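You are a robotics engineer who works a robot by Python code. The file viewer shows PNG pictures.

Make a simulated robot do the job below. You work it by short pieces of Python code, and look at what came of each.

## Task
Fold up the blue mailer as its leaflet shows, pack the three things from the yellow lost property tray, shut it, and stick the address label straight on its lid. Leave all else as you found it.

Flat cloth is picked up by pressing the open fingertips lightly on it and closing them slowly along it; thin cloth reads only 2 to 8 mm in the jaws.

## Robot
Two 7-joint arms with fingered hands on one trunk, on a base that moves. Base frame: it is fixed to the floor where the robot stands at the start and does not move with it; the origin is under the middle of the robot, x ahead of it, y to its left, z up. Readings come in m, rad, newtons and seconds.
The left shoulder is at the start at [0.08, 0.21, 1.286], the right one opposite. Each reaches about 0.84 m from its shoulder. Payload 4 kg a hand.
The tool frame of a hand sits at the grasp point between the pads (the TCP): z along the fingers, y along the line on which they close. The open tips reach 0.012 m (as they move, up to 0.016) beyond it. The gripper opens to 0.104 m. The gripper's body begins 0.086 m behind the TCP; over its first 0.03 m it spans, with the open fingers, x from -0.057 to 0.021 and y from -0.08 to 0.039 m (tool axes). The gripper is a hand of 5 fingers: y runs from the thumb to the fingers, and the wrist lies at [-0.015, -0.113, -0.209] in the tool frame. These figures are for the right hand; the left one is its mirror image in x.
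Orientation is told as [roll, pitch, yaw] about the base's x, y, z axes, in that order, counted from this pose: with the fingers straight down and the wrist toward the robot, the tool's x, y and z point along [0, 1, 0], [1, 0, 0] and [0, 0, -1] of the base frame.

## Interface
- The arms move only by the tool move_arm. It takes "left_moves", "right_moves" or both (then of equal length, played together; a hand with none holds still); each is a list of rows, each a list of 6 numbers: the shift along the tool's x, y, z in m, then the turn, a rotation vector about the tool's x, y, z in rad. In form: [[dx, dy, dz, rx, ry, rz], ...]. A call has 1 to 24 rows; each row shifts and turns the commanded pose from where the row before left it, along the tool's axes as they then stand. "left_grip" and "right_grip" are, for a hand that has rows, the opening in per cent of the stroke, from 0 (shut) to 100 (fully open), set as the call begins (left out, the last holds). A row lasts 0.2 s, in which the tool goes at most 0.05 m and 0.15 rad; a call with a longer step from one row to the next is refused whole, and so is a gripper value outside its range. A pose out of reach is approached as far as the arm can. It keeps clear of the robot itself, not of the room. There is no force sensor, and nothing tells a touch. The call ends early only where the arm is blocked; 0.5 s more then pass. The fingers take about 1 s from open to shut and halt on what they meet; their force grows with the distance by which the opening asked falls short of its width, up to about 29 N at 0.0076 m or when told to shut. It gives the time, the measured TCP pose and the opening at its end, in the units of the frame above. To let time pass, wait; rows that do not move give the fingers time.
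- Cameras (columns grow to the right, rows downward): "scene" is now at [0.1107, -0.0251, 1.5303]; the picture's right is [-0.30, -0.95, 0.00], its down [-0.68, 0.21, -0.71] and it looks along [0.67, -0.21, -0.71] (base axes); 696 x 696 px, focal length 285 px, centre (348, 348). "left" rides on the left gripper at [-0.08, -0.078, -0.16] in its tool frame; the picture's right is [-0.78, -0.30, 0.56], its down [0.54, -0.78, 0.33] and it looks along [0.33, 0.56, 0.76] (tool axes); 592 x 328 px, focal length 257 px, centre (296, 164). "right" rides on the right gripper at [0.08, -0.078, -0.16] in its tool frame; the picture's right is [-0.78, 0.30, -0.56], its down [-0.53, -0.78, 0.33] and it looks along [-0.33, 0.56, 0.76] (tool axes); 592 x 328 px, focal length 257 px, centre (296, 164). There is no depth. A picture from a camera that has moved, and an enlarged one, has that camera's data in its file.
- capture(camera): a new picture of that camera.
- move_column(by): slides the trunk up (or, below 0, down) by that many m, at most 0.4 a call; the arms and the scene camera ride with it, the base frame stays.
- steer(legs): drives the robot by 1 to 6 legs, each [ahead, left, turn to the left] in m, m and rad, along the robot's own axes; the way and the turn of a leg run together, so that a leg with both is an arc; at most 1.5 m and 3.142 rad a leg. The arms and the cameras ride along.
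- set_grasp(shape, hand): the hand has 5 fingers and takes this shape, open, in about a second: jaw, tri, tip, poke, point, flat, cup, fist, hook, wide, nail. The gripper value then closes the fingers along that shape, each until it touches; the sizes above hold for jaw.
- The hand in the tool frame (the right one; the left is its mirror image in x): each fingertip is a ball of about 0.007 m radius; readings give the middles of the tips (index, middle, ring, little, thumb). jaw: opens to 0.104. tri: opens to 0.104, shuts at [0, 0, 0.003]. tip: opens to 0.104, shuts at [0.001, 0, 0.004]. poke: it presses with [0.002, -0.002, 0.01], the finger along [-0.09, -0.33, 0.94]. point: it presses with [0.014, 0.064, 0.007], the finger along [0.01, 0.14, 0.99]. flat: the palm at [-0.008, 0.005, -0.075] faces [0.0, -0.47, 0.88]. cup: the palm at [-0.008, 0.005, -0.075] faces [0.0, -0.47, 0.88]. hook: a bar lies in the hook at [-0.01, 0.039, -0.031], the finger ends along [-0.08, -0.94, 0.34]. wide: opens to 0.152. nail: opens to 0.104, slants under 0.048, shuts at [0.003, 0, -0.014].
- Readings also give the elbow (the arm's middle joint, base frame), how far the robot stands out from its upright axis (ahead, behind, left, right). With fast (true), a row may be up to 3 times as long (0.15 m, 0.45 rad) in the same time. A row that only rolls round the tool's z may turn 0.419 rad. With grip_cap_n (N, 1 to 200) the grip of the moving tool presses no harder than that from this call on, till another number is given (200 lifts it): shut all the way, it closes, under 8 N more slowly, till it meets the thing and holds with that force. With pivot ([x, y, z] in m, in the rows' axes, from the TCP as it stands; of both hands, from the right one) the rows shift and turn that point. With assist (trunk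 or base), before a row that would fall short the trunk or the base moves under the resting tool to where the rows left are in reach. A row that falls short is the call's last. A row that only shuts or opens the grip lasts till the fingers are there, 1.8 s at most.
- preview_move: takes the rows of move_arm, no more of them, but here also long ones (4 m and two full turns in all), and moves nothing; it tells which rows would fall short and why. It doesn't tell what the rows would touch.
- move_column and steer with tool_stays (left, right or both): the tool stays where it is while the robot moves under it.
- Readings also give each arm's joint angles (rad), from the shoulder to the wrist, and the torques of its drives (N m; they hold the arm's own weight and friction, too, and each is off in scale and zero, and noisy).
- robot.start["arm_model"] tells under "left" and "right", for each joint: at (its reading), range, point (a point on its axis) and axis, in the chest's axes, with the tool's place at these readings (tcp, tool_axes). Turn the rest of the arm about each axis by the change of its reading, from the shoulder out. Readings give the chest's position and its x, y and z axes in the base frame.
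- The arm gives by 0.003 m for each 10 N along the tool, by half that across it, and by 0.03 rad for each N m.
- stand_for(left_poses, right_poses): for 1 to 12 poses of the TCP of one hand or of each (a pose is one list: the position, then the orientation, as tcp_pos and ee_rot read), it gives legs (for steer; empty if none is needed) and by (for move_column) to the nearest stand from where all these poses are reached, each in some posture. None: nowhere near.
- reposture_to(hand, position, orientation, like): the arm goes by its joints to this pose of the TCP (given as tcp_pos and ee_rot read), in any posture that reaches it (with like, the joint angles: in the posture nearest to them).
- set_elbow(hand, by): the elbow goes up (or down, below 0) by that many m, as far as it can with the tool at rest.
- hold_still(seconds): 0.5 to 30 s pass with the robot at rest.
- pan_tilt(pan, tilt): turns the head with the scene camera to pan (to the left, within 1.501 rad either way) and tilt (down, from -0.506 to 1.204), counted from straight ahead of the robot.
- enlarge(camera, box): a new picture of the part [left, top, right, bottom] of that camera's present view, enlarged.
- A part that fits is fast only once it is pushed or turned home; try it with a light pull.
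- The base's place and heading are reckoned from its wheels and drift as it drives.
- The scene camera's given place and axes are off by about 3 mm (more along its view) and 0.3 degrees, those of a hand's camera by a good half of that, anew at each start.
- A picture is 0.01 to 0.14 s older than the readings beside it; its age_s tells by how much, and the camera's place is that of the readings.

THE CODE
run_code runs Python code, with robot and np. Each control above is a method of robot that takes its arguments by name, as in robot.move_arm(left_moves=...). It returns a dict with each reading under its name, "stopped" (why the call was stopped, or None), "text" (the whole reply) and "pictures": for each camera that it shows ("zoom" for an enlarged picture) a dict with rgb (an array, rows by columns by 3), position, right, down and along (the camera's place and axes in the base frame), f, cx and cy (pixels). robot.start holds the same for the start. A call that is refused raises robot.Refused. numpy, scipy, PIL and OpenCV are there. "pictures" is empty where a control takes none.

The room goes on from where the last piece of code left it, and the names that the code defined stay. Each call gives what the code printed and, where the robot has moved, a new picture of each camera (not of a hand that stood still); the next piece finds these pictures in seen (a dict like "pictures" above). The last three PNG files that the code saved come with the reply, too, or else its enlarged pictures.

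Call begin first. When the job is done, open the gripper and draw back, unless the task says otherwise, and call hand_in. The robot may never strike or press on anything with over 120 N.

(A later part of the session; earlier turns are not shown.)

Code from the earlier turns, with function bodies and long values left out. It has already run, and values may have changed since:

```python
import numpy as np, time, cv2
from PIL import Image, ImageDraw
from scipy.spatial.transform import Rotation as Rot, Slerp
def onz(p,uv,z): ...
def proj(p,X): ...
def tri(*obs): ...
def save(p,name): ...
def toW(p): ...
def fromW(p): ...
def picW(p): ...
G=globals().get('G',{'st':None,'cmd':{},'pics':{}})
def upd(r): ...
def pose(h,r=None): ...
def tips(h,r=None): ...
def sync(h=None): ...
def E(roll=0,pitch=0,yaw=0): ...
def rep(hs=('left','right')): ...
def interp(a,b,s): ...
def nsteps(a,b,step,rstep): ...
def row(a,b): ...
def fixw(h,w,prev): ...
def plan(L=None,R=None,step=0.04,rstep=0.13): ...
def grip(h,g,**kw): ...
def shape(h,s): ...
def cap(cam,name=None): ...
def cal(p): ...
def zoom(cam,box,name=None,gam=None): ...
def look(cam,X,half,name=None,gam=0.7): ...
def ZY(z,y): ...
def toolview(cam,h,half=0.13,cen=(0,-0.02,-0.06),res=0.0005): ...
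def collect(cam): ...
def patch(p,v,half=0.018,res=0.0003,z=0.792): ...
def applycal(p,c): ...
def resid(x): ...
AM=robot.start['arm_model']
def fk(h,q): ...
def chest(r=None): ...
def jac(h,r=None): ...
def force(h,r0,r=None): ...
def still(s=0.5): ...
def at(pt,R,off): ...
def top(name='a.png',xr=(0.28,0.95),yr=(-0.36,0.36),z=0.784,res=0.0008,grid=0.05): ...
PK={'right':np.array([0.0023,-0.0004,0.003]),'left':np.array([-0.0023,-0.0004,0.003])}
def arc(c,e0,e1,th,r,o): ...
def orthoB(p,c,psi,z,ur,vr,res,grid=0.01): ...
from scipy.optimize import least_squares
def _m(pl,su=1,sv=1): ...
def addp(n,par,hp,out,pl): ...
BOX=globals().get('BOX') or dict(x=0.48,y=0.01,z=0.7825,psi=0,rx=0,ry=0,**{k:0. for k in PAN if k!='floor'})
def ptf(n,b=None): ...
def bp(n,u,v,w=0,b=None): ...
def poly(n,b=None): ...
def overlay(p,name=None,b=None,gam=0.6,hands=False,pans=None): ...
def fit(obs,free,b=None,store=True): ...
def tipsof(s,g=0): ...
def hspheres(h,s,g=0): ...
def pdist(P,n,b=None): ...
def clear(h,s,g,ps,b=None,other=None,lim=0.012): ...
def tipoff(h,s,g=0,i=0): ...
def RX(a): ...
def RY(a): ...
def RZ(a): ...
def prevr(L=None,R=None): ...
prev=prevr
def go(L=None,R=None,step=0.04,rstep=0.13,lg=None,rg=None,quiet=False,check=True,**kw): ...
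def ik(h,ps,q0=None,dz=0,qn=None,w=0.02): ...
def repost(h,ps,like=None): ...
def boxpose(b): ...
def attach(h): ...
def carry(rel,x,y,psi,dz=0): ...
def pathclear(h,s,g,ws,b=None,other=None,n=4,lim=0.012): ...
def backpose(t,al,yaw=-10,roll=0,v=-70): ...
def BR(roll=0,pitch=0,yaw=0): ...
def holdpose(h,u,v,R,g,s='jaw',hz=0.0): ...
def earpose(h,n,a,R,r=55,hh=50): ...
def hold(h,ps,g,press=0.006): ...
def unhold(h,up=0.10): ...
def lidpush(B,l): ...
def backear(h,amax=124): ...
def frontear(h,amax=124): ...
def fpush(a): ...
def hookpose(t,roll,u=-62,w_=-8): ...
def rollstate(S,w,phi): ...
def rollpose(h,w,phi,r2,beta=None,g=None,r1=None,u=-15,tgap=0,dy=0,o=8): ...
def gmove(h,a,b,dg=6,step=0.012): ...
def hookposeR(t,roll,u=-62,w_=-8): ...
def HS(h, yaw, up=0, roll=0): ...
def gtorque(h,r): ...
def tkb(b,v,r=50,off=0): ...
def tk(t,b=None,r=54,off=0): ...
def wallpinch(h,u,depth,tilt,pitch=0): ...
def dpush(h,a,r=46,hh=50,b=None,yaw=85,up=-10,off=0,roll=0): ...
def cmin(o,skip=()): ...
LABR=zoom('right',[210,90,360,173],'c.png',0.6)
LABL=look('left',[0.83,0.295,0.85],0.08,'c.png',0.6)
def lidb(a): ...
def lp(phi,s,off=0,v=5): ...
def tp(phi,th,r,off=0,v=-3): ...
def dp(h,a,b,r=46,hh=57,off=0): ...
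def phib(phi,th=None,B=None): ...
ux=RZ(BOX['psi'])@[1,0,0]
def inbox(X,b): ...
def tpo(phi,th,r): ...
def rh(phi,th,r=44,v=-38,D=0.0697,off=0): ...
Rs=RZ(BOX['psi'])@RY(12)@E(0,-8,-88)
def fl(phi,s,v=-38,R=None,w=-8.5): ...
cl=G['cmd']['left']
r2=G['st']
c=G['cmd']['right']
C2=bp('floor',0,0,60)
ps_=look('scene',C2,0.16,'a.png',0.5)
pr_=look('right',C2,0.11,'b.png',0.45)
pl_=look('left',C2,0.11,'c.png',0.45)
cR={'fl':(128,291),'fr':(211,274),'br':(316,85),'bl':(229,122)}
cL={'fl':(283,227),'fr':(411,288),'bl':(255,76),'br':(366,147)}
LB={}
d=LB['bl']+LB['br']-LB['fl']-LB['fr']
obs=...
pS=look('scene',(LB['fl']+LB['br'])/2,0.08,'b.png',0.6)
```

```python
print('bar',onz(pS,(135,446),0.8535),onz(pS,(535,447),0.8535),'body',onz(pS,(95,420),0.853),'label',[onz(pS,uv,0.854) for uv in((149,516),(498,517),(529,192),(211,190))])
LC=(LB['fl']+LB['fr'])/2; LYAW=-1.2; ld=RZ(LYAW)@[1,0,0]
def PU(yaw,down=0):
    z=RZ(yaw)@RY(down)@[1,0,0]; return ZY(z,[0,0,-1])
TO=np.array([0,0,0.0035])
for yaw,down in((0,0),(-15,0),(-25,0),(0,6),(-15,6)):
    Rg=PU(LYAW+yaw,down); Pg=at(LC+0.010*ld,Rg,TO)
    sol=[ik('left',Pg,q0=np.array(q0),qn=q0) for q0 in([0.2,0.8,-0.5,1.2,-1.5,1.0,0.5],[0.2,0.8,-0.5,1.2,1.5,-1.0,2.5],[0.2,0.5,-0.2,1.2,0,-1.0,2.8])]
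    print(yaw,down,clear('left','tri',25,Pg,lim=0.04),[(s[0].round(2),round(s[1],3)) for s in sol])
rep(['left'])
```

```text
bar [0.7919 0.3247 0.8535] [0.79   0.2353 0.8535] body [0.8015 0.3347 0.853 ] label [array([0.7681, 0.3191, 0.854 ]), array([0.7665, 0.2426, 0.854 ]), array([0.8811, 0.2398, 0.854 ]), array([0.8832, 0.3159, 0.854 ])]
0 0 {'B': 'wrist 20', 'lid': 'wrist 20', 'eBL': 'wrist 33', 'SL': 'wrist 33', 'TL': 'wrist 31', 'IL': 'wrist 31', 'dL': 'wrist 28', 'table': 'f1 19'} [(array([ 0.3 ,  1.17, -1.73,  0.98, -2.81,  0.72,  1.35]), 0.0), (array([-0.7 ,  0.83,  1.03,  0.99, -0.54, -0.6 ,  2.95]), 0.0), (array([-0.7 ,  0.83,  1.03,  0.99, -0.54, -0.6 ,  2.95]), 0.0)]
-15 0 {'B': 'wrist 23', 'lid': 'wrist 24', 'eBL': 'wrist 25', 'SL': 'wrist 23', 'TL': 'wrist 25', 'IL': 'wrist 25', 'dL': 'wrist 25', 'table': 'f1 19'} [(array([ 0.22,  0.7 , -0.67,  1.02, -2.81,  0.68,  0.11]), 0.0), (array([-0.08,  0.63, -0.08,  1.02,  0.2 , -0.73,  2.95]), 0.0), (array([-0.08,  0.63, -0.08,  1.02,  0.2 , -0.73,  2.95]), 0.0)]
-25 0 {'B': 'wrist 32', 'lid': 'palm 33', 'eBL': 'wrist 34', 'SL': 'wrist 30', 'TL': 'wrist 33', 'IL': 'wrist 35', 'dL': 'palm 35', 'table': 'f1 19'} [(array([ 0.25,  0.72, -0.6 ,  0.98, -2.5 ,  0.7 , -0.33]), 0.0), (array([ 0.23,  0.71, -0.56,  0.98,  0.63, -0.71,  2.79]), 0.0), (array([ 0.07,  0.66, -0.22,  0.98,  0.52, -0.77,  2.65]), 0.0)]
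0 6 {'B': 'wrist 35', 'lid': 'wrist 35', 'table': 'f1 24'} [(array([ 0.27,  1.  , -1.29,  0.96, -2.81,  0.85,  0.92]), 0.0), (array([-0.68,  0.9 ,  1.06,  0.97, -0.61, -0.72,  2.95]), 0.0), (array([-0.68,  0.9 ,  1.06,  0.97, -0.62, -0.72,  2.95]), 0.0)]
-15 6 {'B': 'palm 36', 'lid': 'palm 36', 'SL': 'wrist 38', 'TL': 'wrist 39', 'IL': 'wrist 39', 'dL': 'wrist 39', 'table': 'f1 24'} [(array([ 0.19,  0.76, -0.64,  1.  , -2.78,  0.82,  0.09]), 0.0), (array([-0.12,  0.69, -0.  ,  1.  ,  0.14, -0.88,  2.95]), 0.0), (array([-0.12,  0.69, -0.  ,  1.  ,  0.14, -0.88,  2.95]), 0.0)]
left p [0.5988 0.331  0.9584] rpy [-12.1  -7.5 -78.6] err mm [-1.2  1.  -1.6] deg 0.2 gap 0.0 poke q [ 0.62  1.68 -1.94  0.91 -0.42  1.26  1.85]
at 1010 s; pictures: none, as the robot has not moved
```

```python
def place(Rg,tilt=13,v=-18,dz=0,du=0):
    Rb=RZ(BOX['psi'])@RY(tilt); far=bp('floor',1.75+56.5+du,v,73.6+dz)
    return at(far-Rb@[0.103,0,0],Rb@RZ(-LYAW)@Rg,TO)
rgl=np.array(AM['left']['range'])
def marg(q): return np.minimum(q-rgl[:,0],rgl[:,1]-q).min()
for yaw in(-20,-30):
    Rg=PU(LYAW+yaw,0); Pg=at(LC+0.010*ld,Rg,TO); Pp=place(Rg)
    print(yaw,'place clear',clear('left','tri',0,Pp,lim=0.03))
    for q0 in([0.4,0.9,-0.9,1.2,-2.3,0.8,0.0],[0.9,1.2,-1.6,1.2,-2.0,0.8,0.5],[0.2,0.6,-0.3,1.2,0.7,-0.8,2.5],[0.8,1.3,-1.7,1.2,1.2,-0.8,2.5]):
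        a=ik('left',Pg,q0=np.array(q0),qn=q0)
        for back in(0,0.1):
            Pq=(Pp[0]+[back,0,0],Pp[1]); b_=ik('left',Pq,q0=a[0],qn=a[0])
            print('  ',a[0].round(2),round(a[1],3),'|',back,b_[0].round(2),round(b_[1],3),'margin %.2f %.2f'%(marg(a[0]),marg(b_[0])),b_[2].round(2))
```

```text
-20 place clear {'F': 'f1 -6', 'lid': 'f1 -1', 'tuck': 'f1 -1'}
   [ 0.37  0.79 -0.96  1.01 -2.57  0.62  0.06] 0.0 | 0 [ 0.32  1.08 -1.8   1.87 -2.81  1.39  1.56] 0.0 margin 0.29 0.05 [0.36 0.48 1.04]
   [ 0.37  0.79 -0.96  1.01 -2.57  0.62  0.06] 0.0 | 0.1 [ 0.3   0.92 -1.45  1.57 -2.81  1.25  1.11] 0.0 margin 0.29 0.05 [0.34 0.47 0.99]
   [ 0.48  1.11 -1.62  1.01 -2.43  0.42  0.59] 0.0 | 0 [ 0.32  1.09 -1.81  1.88 -2.81  1.39  1.56] 0.0 margin 0.43 0.05 [0.36 0.48 1.04]
   [ 0.48  1.11 -1.62  1.01 -2.43  0.42  0.59] 0.0 | 0.1 [ 0.3   1.1  -1.63  1.57 -2.7   1.18  1.29] 0.0 margin 0.43 0.17 [0.36 0.48 1.04]
   [ 0.1   0.66 -0.35  1.01  0.41 -0.72  2.89] 0.0 | 0 [ 1.28 -0.83 -1.5   1.88 -0.64 -1.04  2.95] 0.0 margin 0.12 0.05 [0.03 0.18 0.98]
   [ 0.1   0.66 -0.35  1.01  0.41 -0.72  2.89] 0.0 | 0.1 [-1.38  0.78  1.29  1.57 -0.56 -1.08  2.95] 0.0 margin 0.12 0.05 [0.13 0.18 0.96]
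   [ 0.17  0.68 -0.49  1.01  0.45 -0.7   2.95] 0.0 | 0 [ 1.28 -0.83 -1.5   1.88 -0.64 -1.04  2.95] 0.0 margin 0.05 0.05 [0.03 0.18 0.98]
   [ 0.17  0.68 -0.49  1.01  0.45 -0.7   2.95] 0.0 | 0.1 [-1.38  0.78  1.29  1.57 -0.56 -1.08  2.95] 0.0 margin 0.05 0.05 [0.13 0.18 0.96]
-30 place clear {'F': 'f1 -6', 'lid': 'f1 -1', 'tuck': 'f1 -1'}
   [ 0.4   0.82 -0.92  0.93 -2.2   0.64 -0.4 ] 0.0 | 0 [ 0.48  1.07 -1.85  1.93 -2.81  1.19  1.37] 0.0 margin 0.66 0.05 [0.34 0.52 1.04]
   [ 0.4   0.82 -0.92  0.93 -2.2   0.64 -0.4 ] 0.0 | 0.1 [ 0.37  0.7  -1.23  1.61 -2.81  1.17  0.68] 0.0 margin 0.66 0.05 [0.28 0.47 0.94]
   [ 0.51  1.11 -1.61  0.93 -1.82  0.36 -0.13] 0.0 | 0 [ 0.48  1.07 -1.85  1.93 -2.81  1.19  1.37] 0.0 margin 0.90 0.05 [0.34 0.52 1.04]
   [ 0.51  1.11 -1.61  0.93 -1.82  0.36 -0.13] 0.0 | 0.1 [ 0.43  1.07 -1.64  1.61 -2.63  1.01  1.07] 0.0 margin 0.90 0.24 [0.35 0.51 1.04]
   [ 0.15  0.7  -0.31  0.94  0.69 -0.79  2.52] 0.0 | 0 [ 1.32 -0.5  -1.64  1.93 -0.29 -1.22  2.95] 0.0 margin 0.49 0.05 [0.06 0.25 0.92]
   [ 0.15  0.7  -0.31  0.94  0.69 -0.79  2.52] 0.0 | 0.1 [-1.12  0.52  0.9   1.61 -0.18 -1.23  2.95] 0.0 margin 0.49 0.05 [0.16 0.25 0.91]
   [ 0.51  1.04 -1.45  0.93  1.23 -0.43  2.95] 0.0 | 0 [ 1.32 -0.5  -1.64  1.93 -0.29 -1.22  2.95] 0.0 margin 0.05 0.05 [0.06 0.25 0.92]
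   [ 0.51  1.04 -1.45  0.93  1.23 -0.43  2.95] 0.0 | 0.1 [-1.12  0.52  0.9   1.61 -0.18 -1.23  2.95] 0.0 margin 0.05 0.05 [0.16 0.25 0.91]
at 1010 s; pictures: none, as the robot has not moved
```

```python
Rg=PU(LYAW-26,0); Pg=at(LC+0.0105*ld,Rg,TO)
shape('left','jaw'); shape('left','tri'); grip('left',22); sync('left'); print(G['st']['left_fingertips'])
w0=(np.array([0.62,0.38,0.97]),HS('left',-60,-30,0)); w1=(np.array([0.66,0.36,0.95]),HS('left',-45,-15,-50)); w2=(Pg[0]-0.04*ld+[0,0.02,0.05],Rg); w3=(Pg[0]-0.03*ld,Rg)
ws=[w0,w1,w2,w3]
pathclear('left','tri',22,[G['cmd']['left']]+ws+[Pg],lim=0.022)
print(prev(L=ws+[Pg]))
go(L=ws[:3]); print(toW(G['st']['left_elbow']))
```

```text
[[-0.0088, 0.0166, 0.0032], [0.0083, 0.0158, 0.003], [0.025, -0.0068, -0.0551], [0.0361, -0.0084, -0.0623], [-0.0004, -0.015, 0.0016]]
  seg 2 1.0 {'B': 'palm 21', 'lid': 'palm 22', 'SL': 'palm 20'}
  seg 3 0.25 {'B': 'palm 16', 'lid': 'palm 16', 'eBL': 'palm 17', 'SL': 'palm 16', 'TL': 'palm 19', 'IL': 'palm 19', 'dL': 'palm 18'}
  seg 3 0.5 {'B': 'palm 13', 'lid': 'palm 13', 'eBL': 'palm 15', 'SL': 'palm 13', 'TL': 'palm 16', 'IL': 'palm 16', 'dL': 'palm 15'}
  seg 3 0.75 {'B': 'palm 11', 'lid': 'palm 11', 'eBL': 'palm 13', 'SL': 'palm 11', 'TL': 'palm 13', 'IL': 'palm 13', 'dL': 'palm 12'}
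  seg 3 1.0 {'B': 'palm 7', 'lid': 'palm 7', 'eBL': 'palm 11', 'SL': 'palm 10', 'TL': 'palm 11', 'IL': 'palm 11', 'dL': 'palm 10', 'table': 'f1 20'}
  seg 4 0.25 {'B': 'palm 15', 'lid': 'palm 15', 'eBL': 'palm 17', 'SL': 'palm 16', 'TL': 'palm 17', 'IL': 'palm 17', 'dL': 'palm 16', 'table': 'f1 20'}
  seg 4 0.5 {'B': 'palm 21', 'lid': 'palm 21', 'table': 'f1 20'}
  seg 4 0.75 {'table': 'f1 20'}
  seg 4 1.0 {'table': 'f1 20'}
every row is in reach
left p [0.7345 0.3011 0.9054] rpy [ 105.9   89.7 -101.3] err mm [ 0.7 -0.6  1.5] deg 0.3 gap 0.0214 tri q [ 0.43  0.65 -0.69  1.3   0.63 -0.91  2.88]
[0.2652 0.4678 0.9324]
at 1021 s; pictures: scene, left
```

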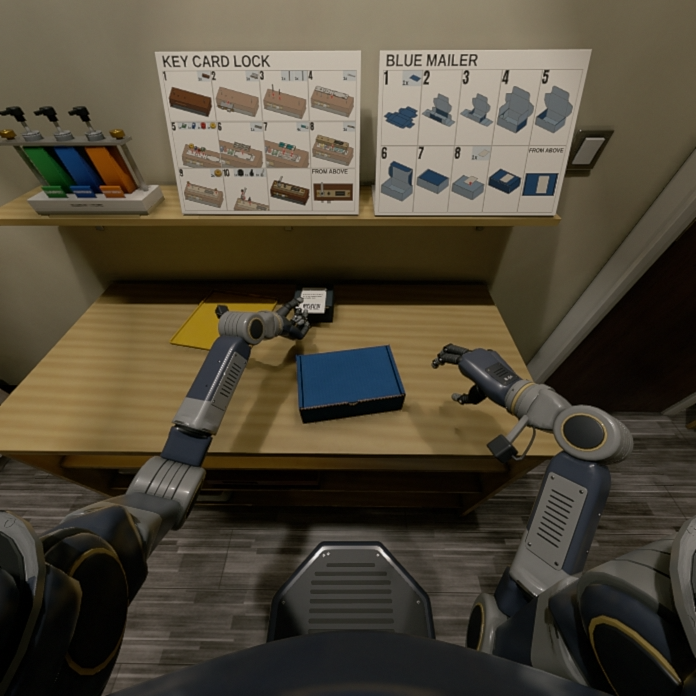

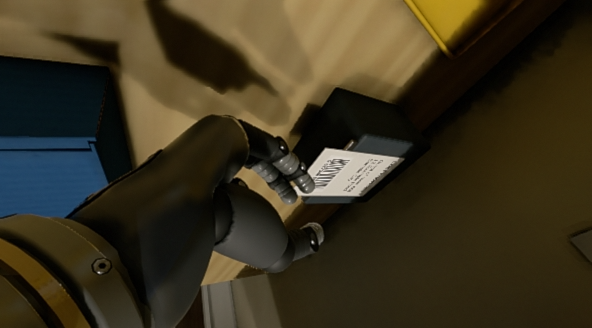

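```python
ps=(np.array([0.60,0.40,0.98]),PU(-38,0))
go(L=[G['cmd']['left'][0]+[-0.03,0.02,0.04],ps])
q0=[0.8,1.0,-1.5,1.7,-2.3,0.7,0.5]
q,e,el,wr_=ik('left',ps,q0=np.array(q0),qn=q0); print(q.round(2),e,el,wr_)
try: repost('left',ps,like=q)
except robot.Refused as ex: print('REF',ex)
print(toW(G['st']['left_elbow']))
```

```text
left p [0.5993 0.3999 0.9833] rpy [127.4  89.8 -90.5] err mm [-0.7 -0.1  3.3] deg 0.2 gap 0.0214 tri q [ 0.88  0.51 -0.6   1.79  0.95 -1.46  2.52]
[ 1.31  0.97 -1.38  1.77 -1.83  0.96 -0.39] 1.3156240987113671e-05 [0.1612 0.6274 1.0035] [0.426  0.517  1.0935]
code191:5: UserWarning: Gimbal lock detected. Setting third angle to zero since it is not possible to uniquely determine all angles.
  try: repost('left',ps,like=q)
left p [0.6002 0.4    0.9798] rpy [-174.6   90.   -32.7] err mm [ 0.2  0.  -0.2] deg 0.1 gap 0.0214 tri q [ 1.33  0.98 -1.4   1.78 -1.82  0.95 -0.39]
[0.1559 0.6277 1.0075]
at 1027 s; pictures: scene, left
```

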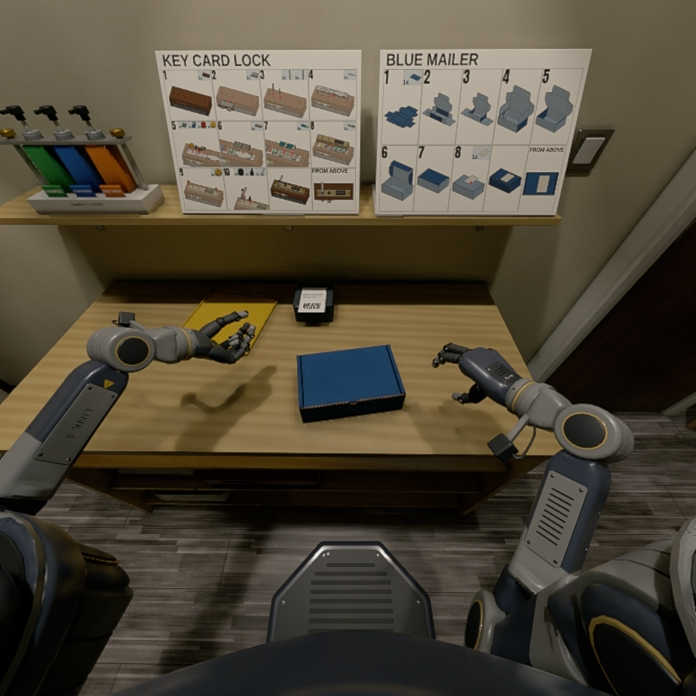

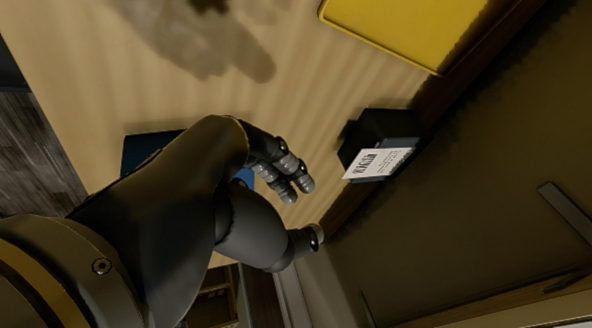

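```python
zg=Rg[:,2]
w2=(Pg[0]-0.035*zg+[0,0.005,0.045],Rg); w3=(Pg[0]-0.026*zg,Rg)
pathclear('left','tri',22,[G['cmd']['left'],w2,w3,Pg],lim=0.016)
Pr=(np.array([0.68,0.04,0.92]),HS('right',75,-10,0))
pathclear('right','tri',55,[G['cmd']['right'],(np.array([0.58,-0.04,0.96]),HS('right',60,-20,20)),Pr],lim=0.02)
go(L=[w2],R=[(np.array([0.58,-0.04,0.96]),HS('right',60,-20,20))],quiet=True); go(R=[Pr],quiet=True); sync(); go(L=[w3],step=0.012)
pL=look('left',LC,0.05,'a.png',0.55); pR=look('right',LC,0.05,'b.png',0.55); pS=look('scene',LC,0.07,'c.png',0.55)
print(tips('left')[[0,1,4]])
for k in('fl','fr'): print(k,proj(pL,LB[k]).round(),proj(pR,LB[k]).round(),proj(pS,LB[k]).round())
```

```text
seg 1 1.0 {'B': 'palm 16', 'SL': 'palm 14'}
left p [0.7539 0.2942 0.8552] rpy [-90.3  89.6  62.8] err mm [3.3 1.5 1.3] deg 0.5 gap 0.0214 tri q [ 0.59  0.9  -1.33  1.11 -2.3   0.54  0.03]
[[0.7612 0.3007 0.8374]
 [0.7536 0.2844 0.8363]
 [0.7564 0.2929 0.8743]]
fl [365.  95.] [230. 186.] [154. 348.]
fr [242. 219.] [367. 139.] [542. 349.]
at 1033 s; pictures: scene, right, left, a.png, b.png, c.png
```

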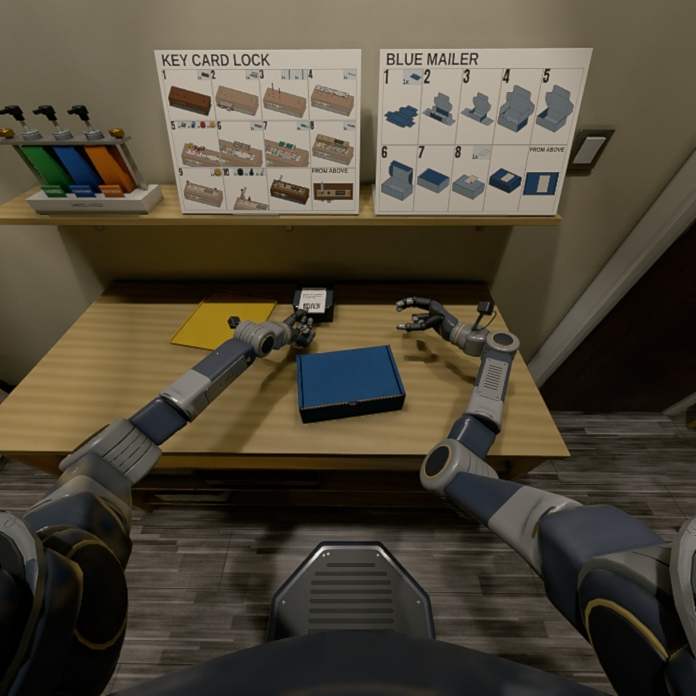

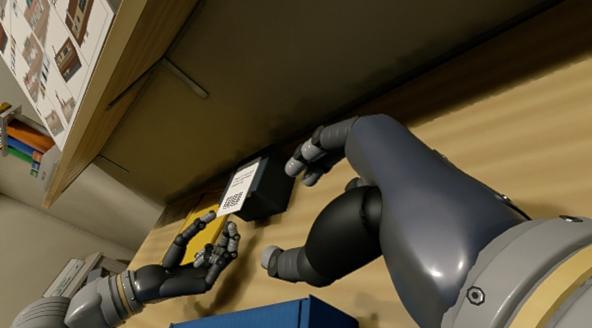

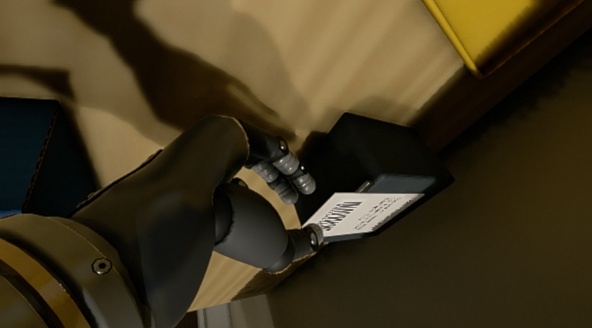

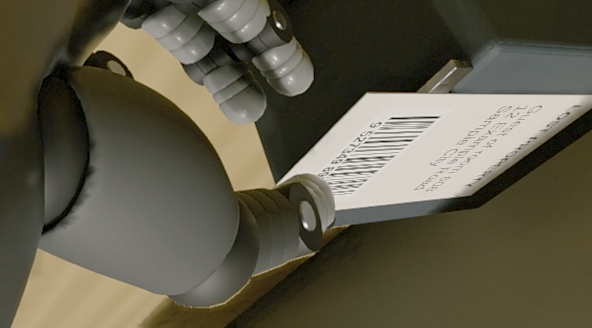

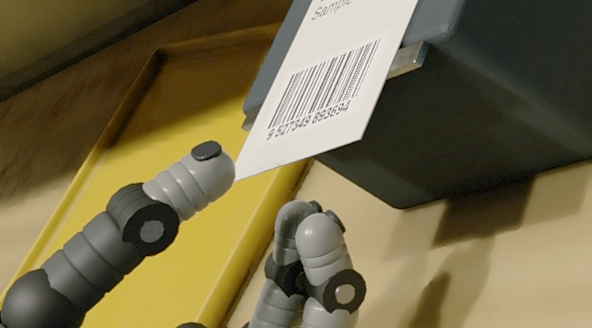

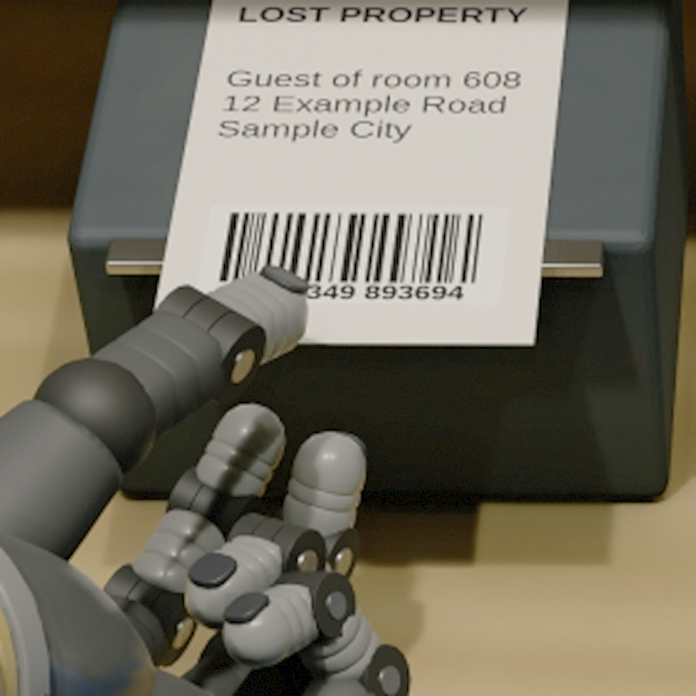

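```python
Pg=at(LC+0.0105*ld+[0,0,0.0002],Rg,TO)
sync('left'); go(L=[Pg],step=0.006); print(tips('left')[[0,1,4]])
e=pose('left')[0]-Pg[0]
if np.linalg.norm(e)>0.0015:
    go(L=[Pg[0]-e],step=0.006); print(tips('left')[[0,1,4]])
r0=G['st']
grip('left',0,grip_cap_n=10); still(0.5); rep(['left']); print(tips('left')[[0,1,4]],force('left',r0).round(1))
pL=look('left',LC+0.03*ld,0.06,'a.png',0.55); pR=look('right',LC+0.03*ld,0.06,'b.png',0.55); pS=look('scene',LC+0.04*ld,0.08,'c.png',0.55)
```

```text
left p [0.7708 0.2803 0.8525] rpy [148.2  89.8 -58.8] err mm [-2.9 -0.5 -1.6] deg 0.3 gap 0.0214 tri q [ 0.5   0.94 -1.3   1.01 -2.26  0.5   0.02]
[[0.7781 0.2866 0.8346]
 [0.7705 0.2703 0.8337]
 [0.7733 0.2792 0.8716]]
left p [0.7737 0.2802 0.8548] rpy [154.   89.7 -52.9] err mm [-2.9 -1.2 -1. ] deg 0.4 gap 0.0214 tri q [ 0.49  0.94 -1.3   0.99 -2.24  0.5   0.  ]
[[0.781  0.2865 0.8369]
 [0.7735 0.2702 0.836 ]
 [0.7762 0.2791 0.8739]]
left p [0.7744 0.2806 0.8545] rpy [167.5  89.7 -39.5] err mm [-2.2 -0.8 -1.3] deg 0.3 gap 0.0 tri q [ 0.49  0.95 -1.3   0.99 -2.24  0.5   0.  ]
[[0.7806 0.2868 0.8497]
 [0.7723 0.2718 0.849 ]
 [0.7772 0.2791 0.8598]] [-1.   0.1 -2.7]
at 1037 s; pictures: scene, left, a.png, b.png, c.png
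```

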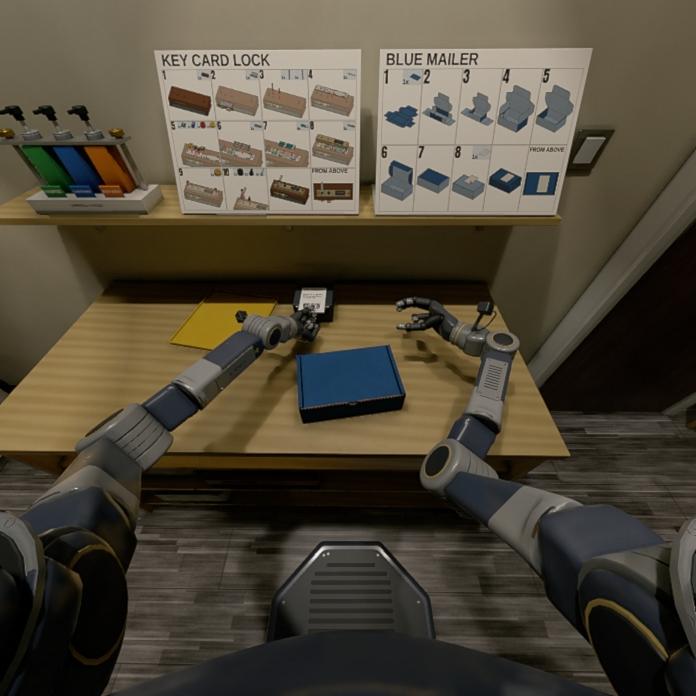

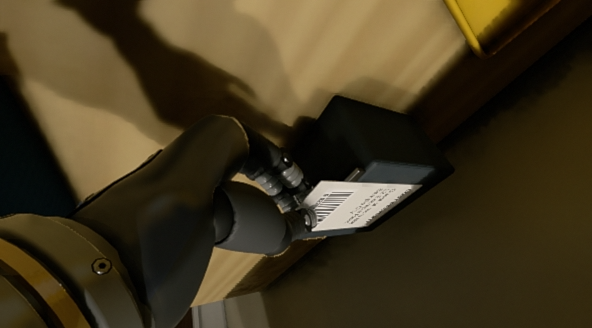

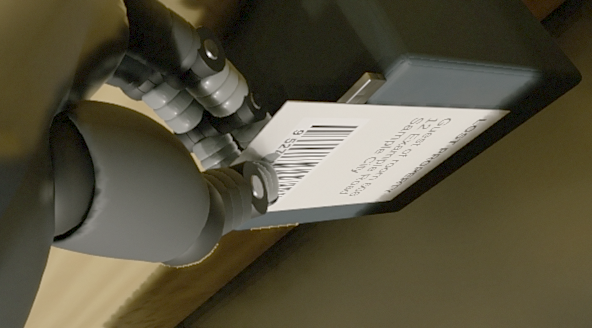

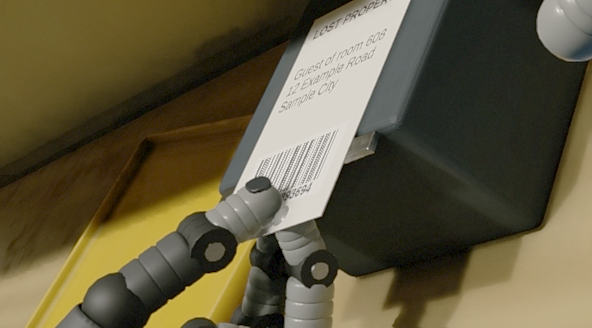

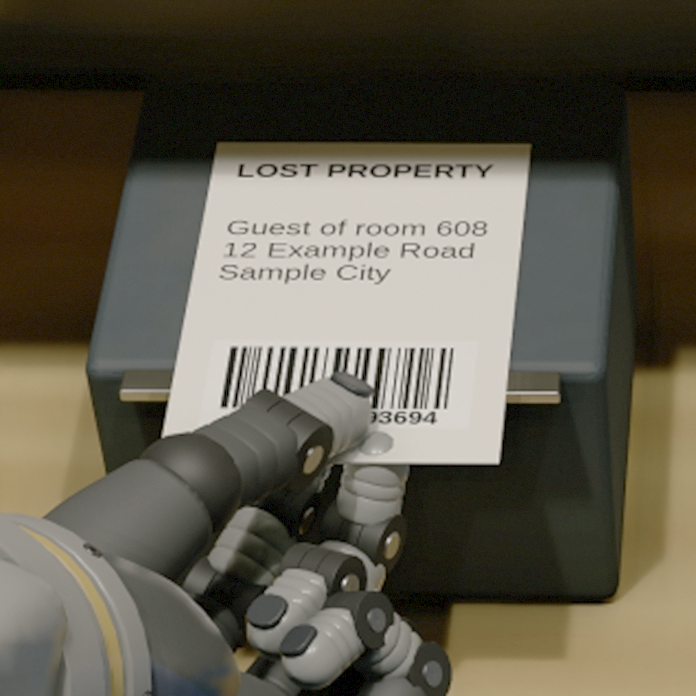

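```python
r1=G['st']; c=G['cmd']['left']
go(L=[c[0]-0.004*ld+[0,0,0.001]],step=0.002,quiet=True); print(force('left',r1).round(1))
go(L=[c[0]-0.012*ld+[0,0,0.004]],step=0.002); print(force('left',r1).round(1),tips('left')[[0,1,4]])
pL=look('left',LC+0.03*ld,0.06,'a.png',0.55); pR=look('right',LC+0.03*ld,0.06,'b.png',0.55); pS=look('scene',LC+0.04*ld,0.08,'c.png',0.55)
```

```text
[-6.1  1.5  2.6]
left p [0.763  0.2811 0.8589] rpy [146.5  89.7 -60.6] err mm [-1.6 -0.5 -0.9] deg 0.3 gap 0.0 tri q [ 0.53  0.92 -1.3   1.07 -2.3   0.53  0.05]
[ 0.8 -0.2  2.8] [[0.7692 0.2873 0.8541]
 [0.7632 0.272  0.8539]
 [0.7658 0.2796 0.8642]]
at 1039 s; pictures: scene, left, a.png, b.png, c.png
```

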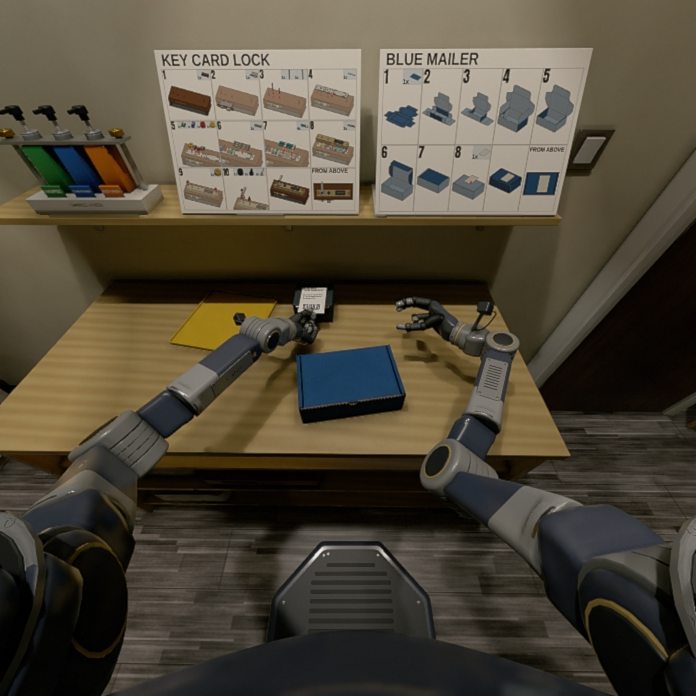

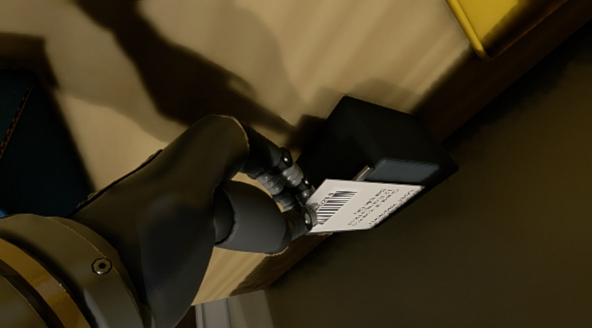

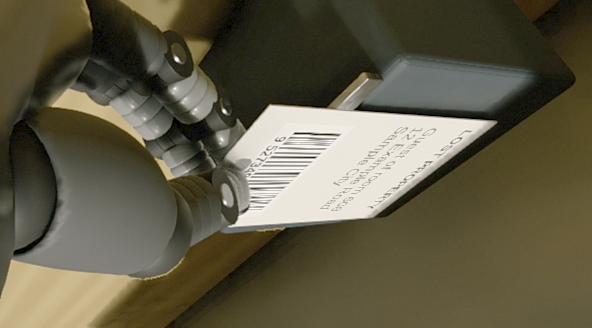

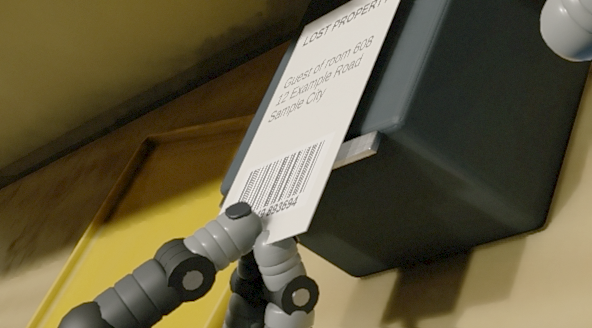

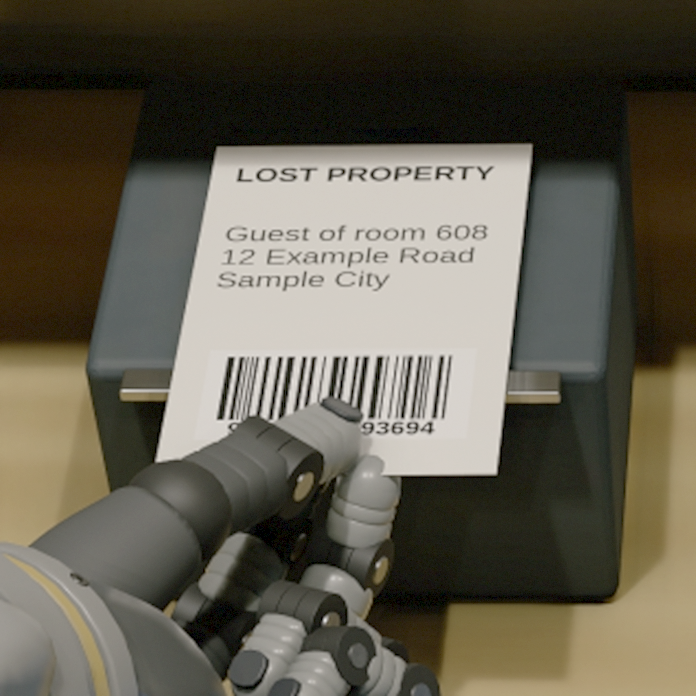

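```python
LW,LL=0.0765,0.1135
LCN={'fl':np.array([0,LW/2,0]),'fr':np.array([0,-LW/2,0]),'bl':np.array([LL,LW/2,0]),'br':np.array([LL,-LW/2,0])}
def lfit(obs,x0):
    def res(x):
        R=Rot.from_euler('xyz',np.radians(x[3:])).as_matrix(); o=[]
        for p,k,uv in obs:
            X=x[:3]/1000+R@LCN[k]; o+=list((proj(p,X)-uv)*((X-p['position'])@p['along'])/p['f']*1000)
        return np.array(o)
    s=least_squares(res,x0); print('label',s.x.round(1),'res',np.hypot(*s.fun.reshape(-1,2).T).round(1))
    return s.x[:3]/1000,Rot.from_euler('xyz',np.radians(s.x[3:])).as_matrix()
pR2=look('right',LC+0.05*ld,0.09,'b.png',0.55)
t,Rq=lfit([(pL,'fl',(271,104)),(pL,'bl',(497,121)),(pL,'br',(372,218)),(pR,'fr',(308,231)),(pS,'fr',(497,474)),(pS,'br',(533,143)),(pS,'bl',(216,146))],np.r_[LC*1000,0,0,-1])
print(((tips('left')[[0,1,4]]-t)@Rq*1000).round(1))
```

```text
label [758.1 279.7 857.4  -2.   -1.5  -1.9] res [0.8 1.1 1.6 0.7 1.2 1.  1.5]
[[10.7  8.1 -3.3]
 [ 5.2 -7.4 -3.9]
 [ 7.8 -0.1  6.6]]
at 1039 s; pictures: b.png
```

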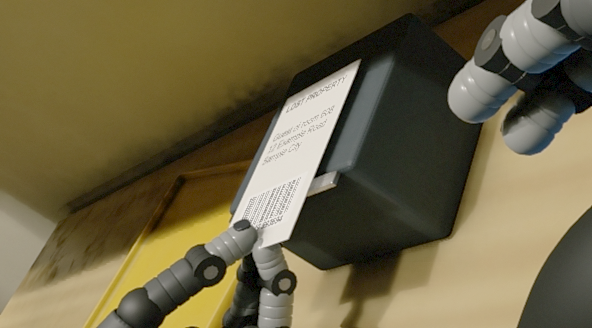

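```python
pa=zoom('left',[270,160,430,249],'a.png',0.55)
c=G['cmd']['left']; go(L=[c[0]+[0,0,0.03]],step=0.005); still(4)
pb=zoom('left',[270,160,430,249],'b.png',0.55)
print(G['st']['left_fingertips'])
pS=look('scene',LC+0.04*ld+[0,0,0.03],0.08,'c.png',0.55)
```

```text
left p [0.7619 0.2807 0.8871] rpy [145.5  89.8 -61.4] err mm [-2.8 -0.9 -2.7] deg 0.3 gap 0.0 tri q [ 0.55  0.96 -1.29  1.14 -2.31  0.61  0.09]
[[-0.0083, 0.0048, 0.0027], [0.008, 0.005, 0.0043], [0.0255, -0.0034, -0.066], [0.0372, -0.0053, -0.0704], [0.0001, -0.0053, 0.0032]]
at 1045 s; pictures: scene, left, a.png, b.png, c.png
```

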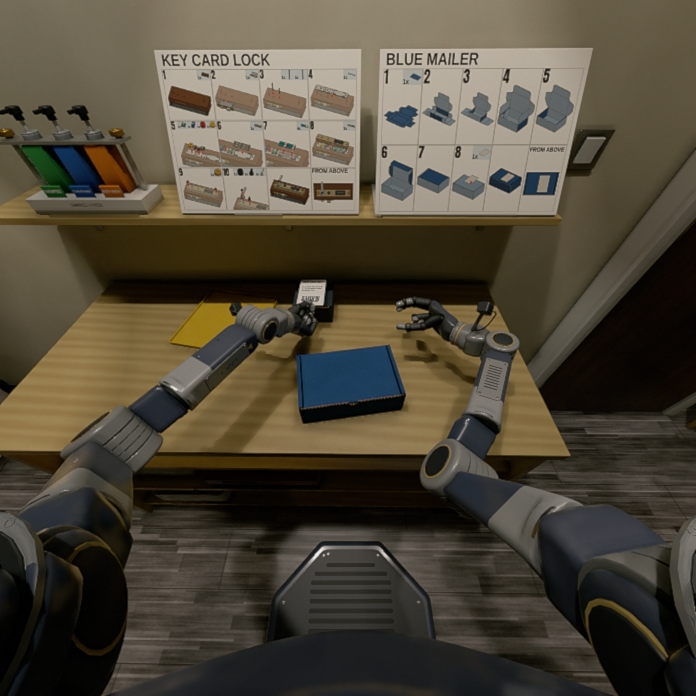

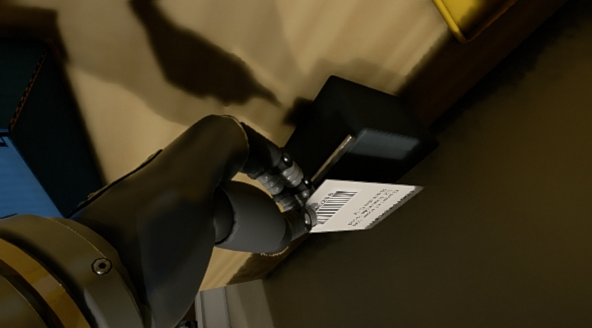

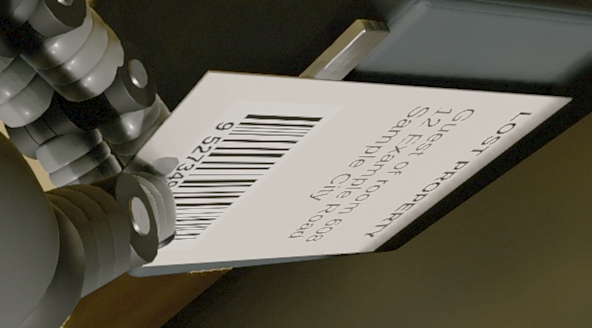

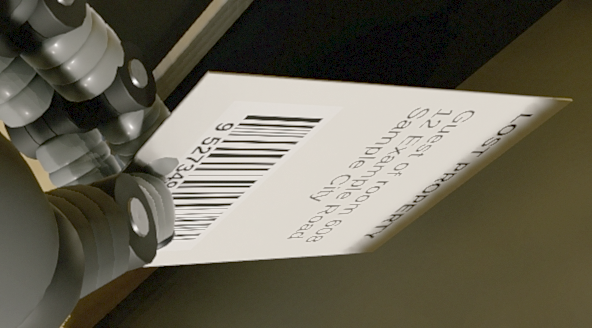

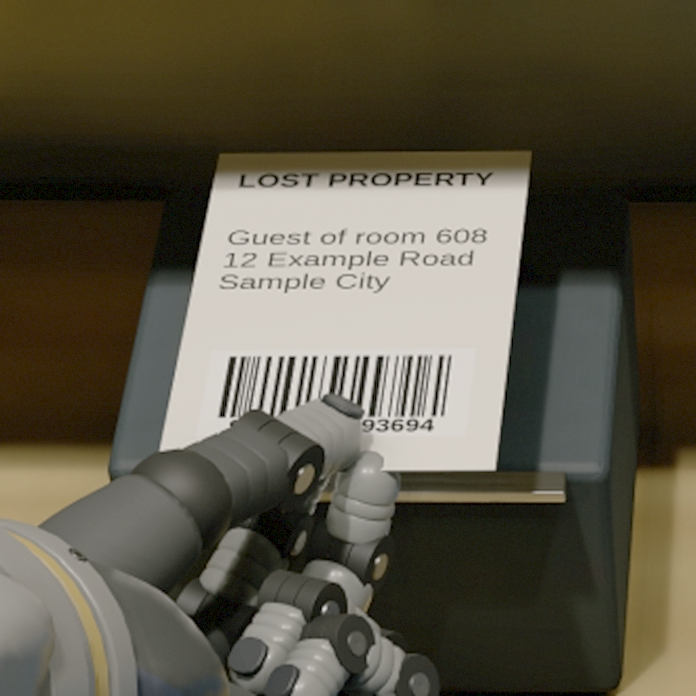

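```python
ph,Rh=pose('left',pL['st']); REL=(Rh.T@(t-ph),Rh.T@Rq)
def labpose(r=None):
    p,R=pose('left',r); return p+R@REL[0],R@REL[1]
def handfor(tl,Rl_): R=Rl_@REL[1].T; return (tl-R@REL[0],R)
def lplace(tilt,dz=0,v=-18,du=0,dyaw=0):
    Rb=RZ(BOX['psi']+dyaw)@RY(tilt); far=bp('floor',1.75+56.7+du,v,73.8+dz)
    return handfor(far-Rb@[LL,0,0],Rb)
for tilt in(14,16,18,20): print(tilt,clear('left','tri',0,lplace(tilt),lim=0.02))
sync('left'); c=G['cmd']['left']
ws=[(c[0]+[-0.06,0.0,0.05],c[1]),lplace(10,70,v=20,du=60),lplace(18,30),lplace(18,0)]
pathclear('left','tri',0,[c]+ws[:3],other=('right','tri',55,G['cmd']['right']),lim=0.02)
print(prev(L=ws))
```

```text
14 {'F': 'f1 -0', 'lid': 'f1 4', 'tuck': 'f1 4'}
16 {'F': 'f1 4', 'lid': 'f1 8', 'tuck': 'f1 8'}
18 {'F': 'f1 9', 'lid': 'f1 13', 'tuck': 'f1 13'}
20 {'F': 'f1 13', 'lid': 'f1 17', 'tuck': 'f1 17'}
every row is in reach
at 1045 s; pictures: scene
```

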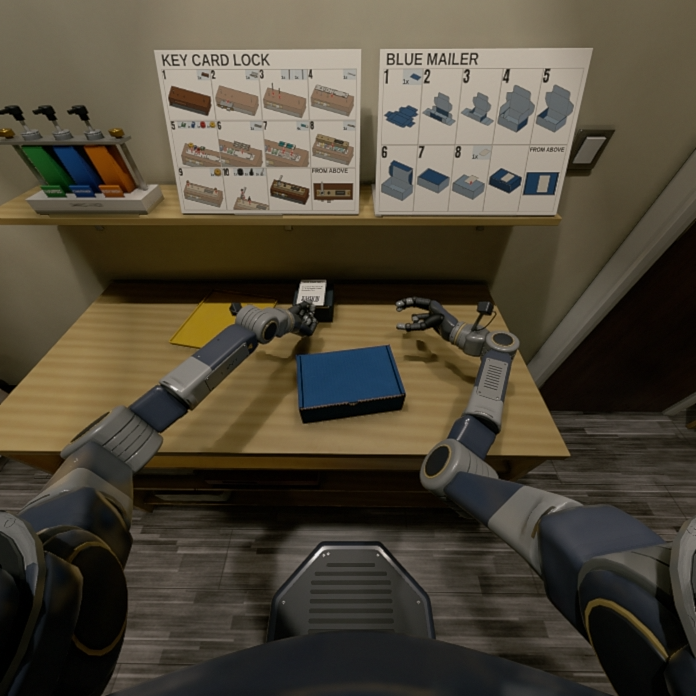

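```python
go(R=[(np.array([0.62,-0.05,0.96]),HS('right',70,-25,15))],quiet=True)
shape('right','jaw'); grip('right',100,grip_cap_n=200); shape('right','poke'); still(0.5); print(G['st']['right_fingertips'][0]); sync('right')
go(L=ws[:2],step=0.015,rstep=0.05,quiet=True); sync('left'); go(L=[lplace(17,25)],step=0.012,rstep=0.04)
def lover(p,name,tl=None,Rl_=None,gam=0.55):
    if tl is None: tl,Rl_=labpose()
    im=overlay(p,None,gam=gam,pans=['SL','SR','F','lid'])
    P=np.array([tl+Rl_@LCN[k] for k in('fl','fr','br','bl')])
    cv2.polylines(im,[np.round((proj(p,P)-0.5)*16).astype(np.int32)],True,(0,200,0),1,cv2.LINE_AA,4); Image.fromarray(im).save(name)
C3=bp('floor',0,0,75)
pS=look('scene',C3,0.15); lover(pS,'a.png'); pR=look('right',C3,0.10); lover(pR,'b.png'); pL=cap('left'); lover(pL,'c.png')
```

```text
[0.0019, -0.0013, 0.0027]
left p [0.5032 0.1523 0.9139] rpy [  19.5   71.8 -178.1] err mm [ 1.4 -0.1 -0.5] deg 0.3 gap 0.0 tri q [ 0.38  0.87 -1.47  1.95 -2.74  1.52  1.11]
at 1056 s; pictures: scene, right, left, a.png, b.png, c.png
```

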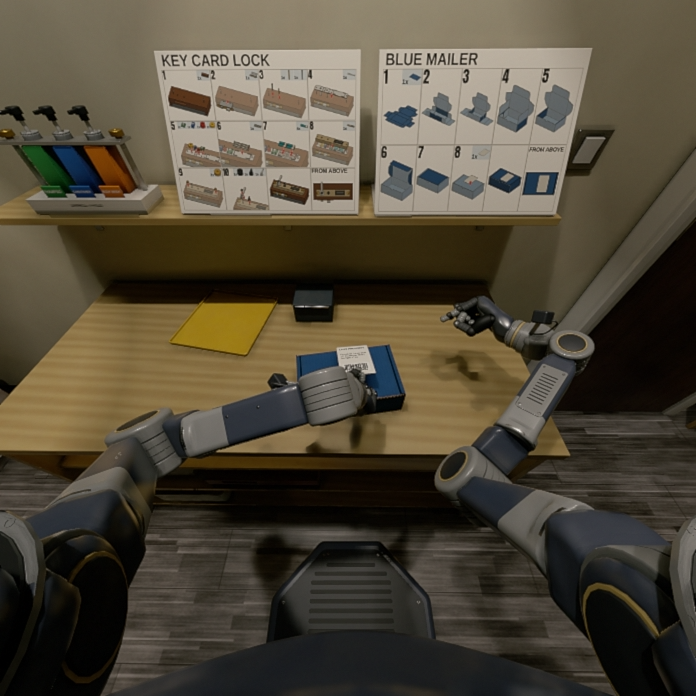

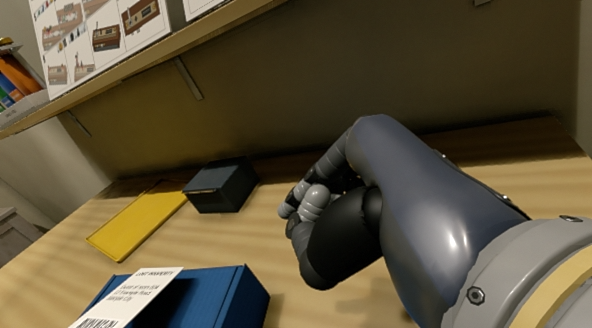

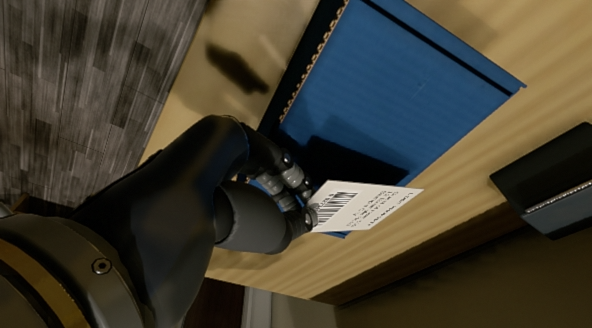

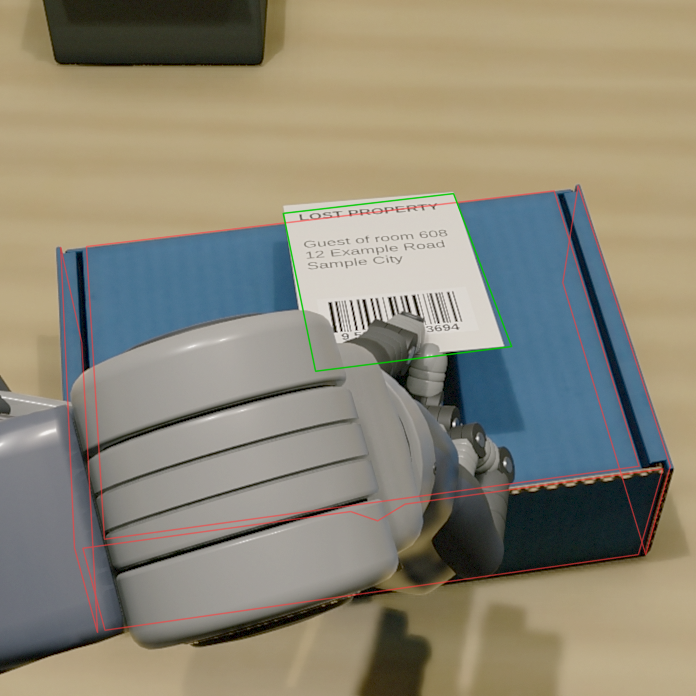

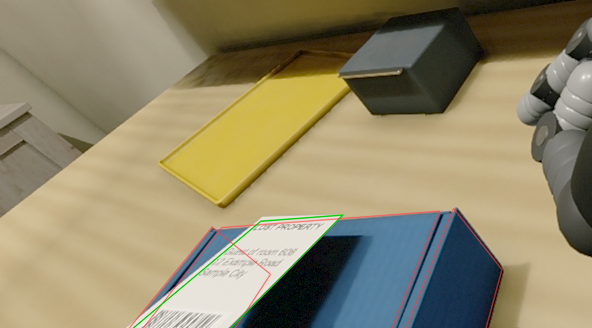

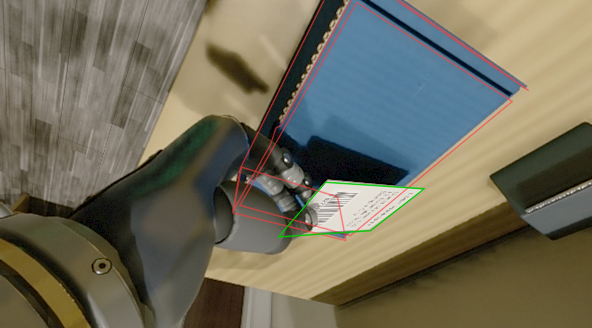

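```python
Rp=BR(0,-25,70)
Pp=at(bp('floor',53,-18,73.8+8.5),Rp,PK['right'])
w=[(Pp[0]+[0.005,-0.10,0.08],Rp),(Pp[0]+[0.0,-0.045,0.06],Rp)]
print(clear('right','poke',0,Pp,other=('left','tri',0,lplace(17,0)),lim=0.03), prev(R=w+[Pp]))
go(R=w)
tl,Rl_=labpose(); CL=tl+Rl_@[LL/2,0,0]
pS=look('scene',CL+[0,-0.03,0],0.11,'a.png',0.55); pR=look('right',CL,0.075,'b.png',0.55); pL=zoom('left',[270,150,450,250],'c.png',0.55)
for k in LCN: print(k,[proj(p,tl+Rl_@LCN[k]).round() for p in(pS,pR,pL)])
```

```text
{'B': 'f0tip 17', 'lid': 'f0tip 2'} every row is in reach
right p [0.6035 0.1192 0.9281] rpy [ -0.  -24.8  77.9] err mm [2.3 1.3 0.4] deg 0.2 gap 0.0 poke q [-0.09  0.78  0.28  1.17  0.89 -1.72 -1.25]
fl [array([155., 476.]), array([195.,  37.]), array([180.,  98.])]
fr [array([411., 444.]), array([162., 171.]), array([ 25., 278.])]
bl [array([114., 270.]), array([367., 160.]), array([501., 122.])]
br [array([336., 245.]), array([385., 275.]), array([326., 259.])]
at 1060 s; pictures: scene, right, a.png, b.png, c.png
```

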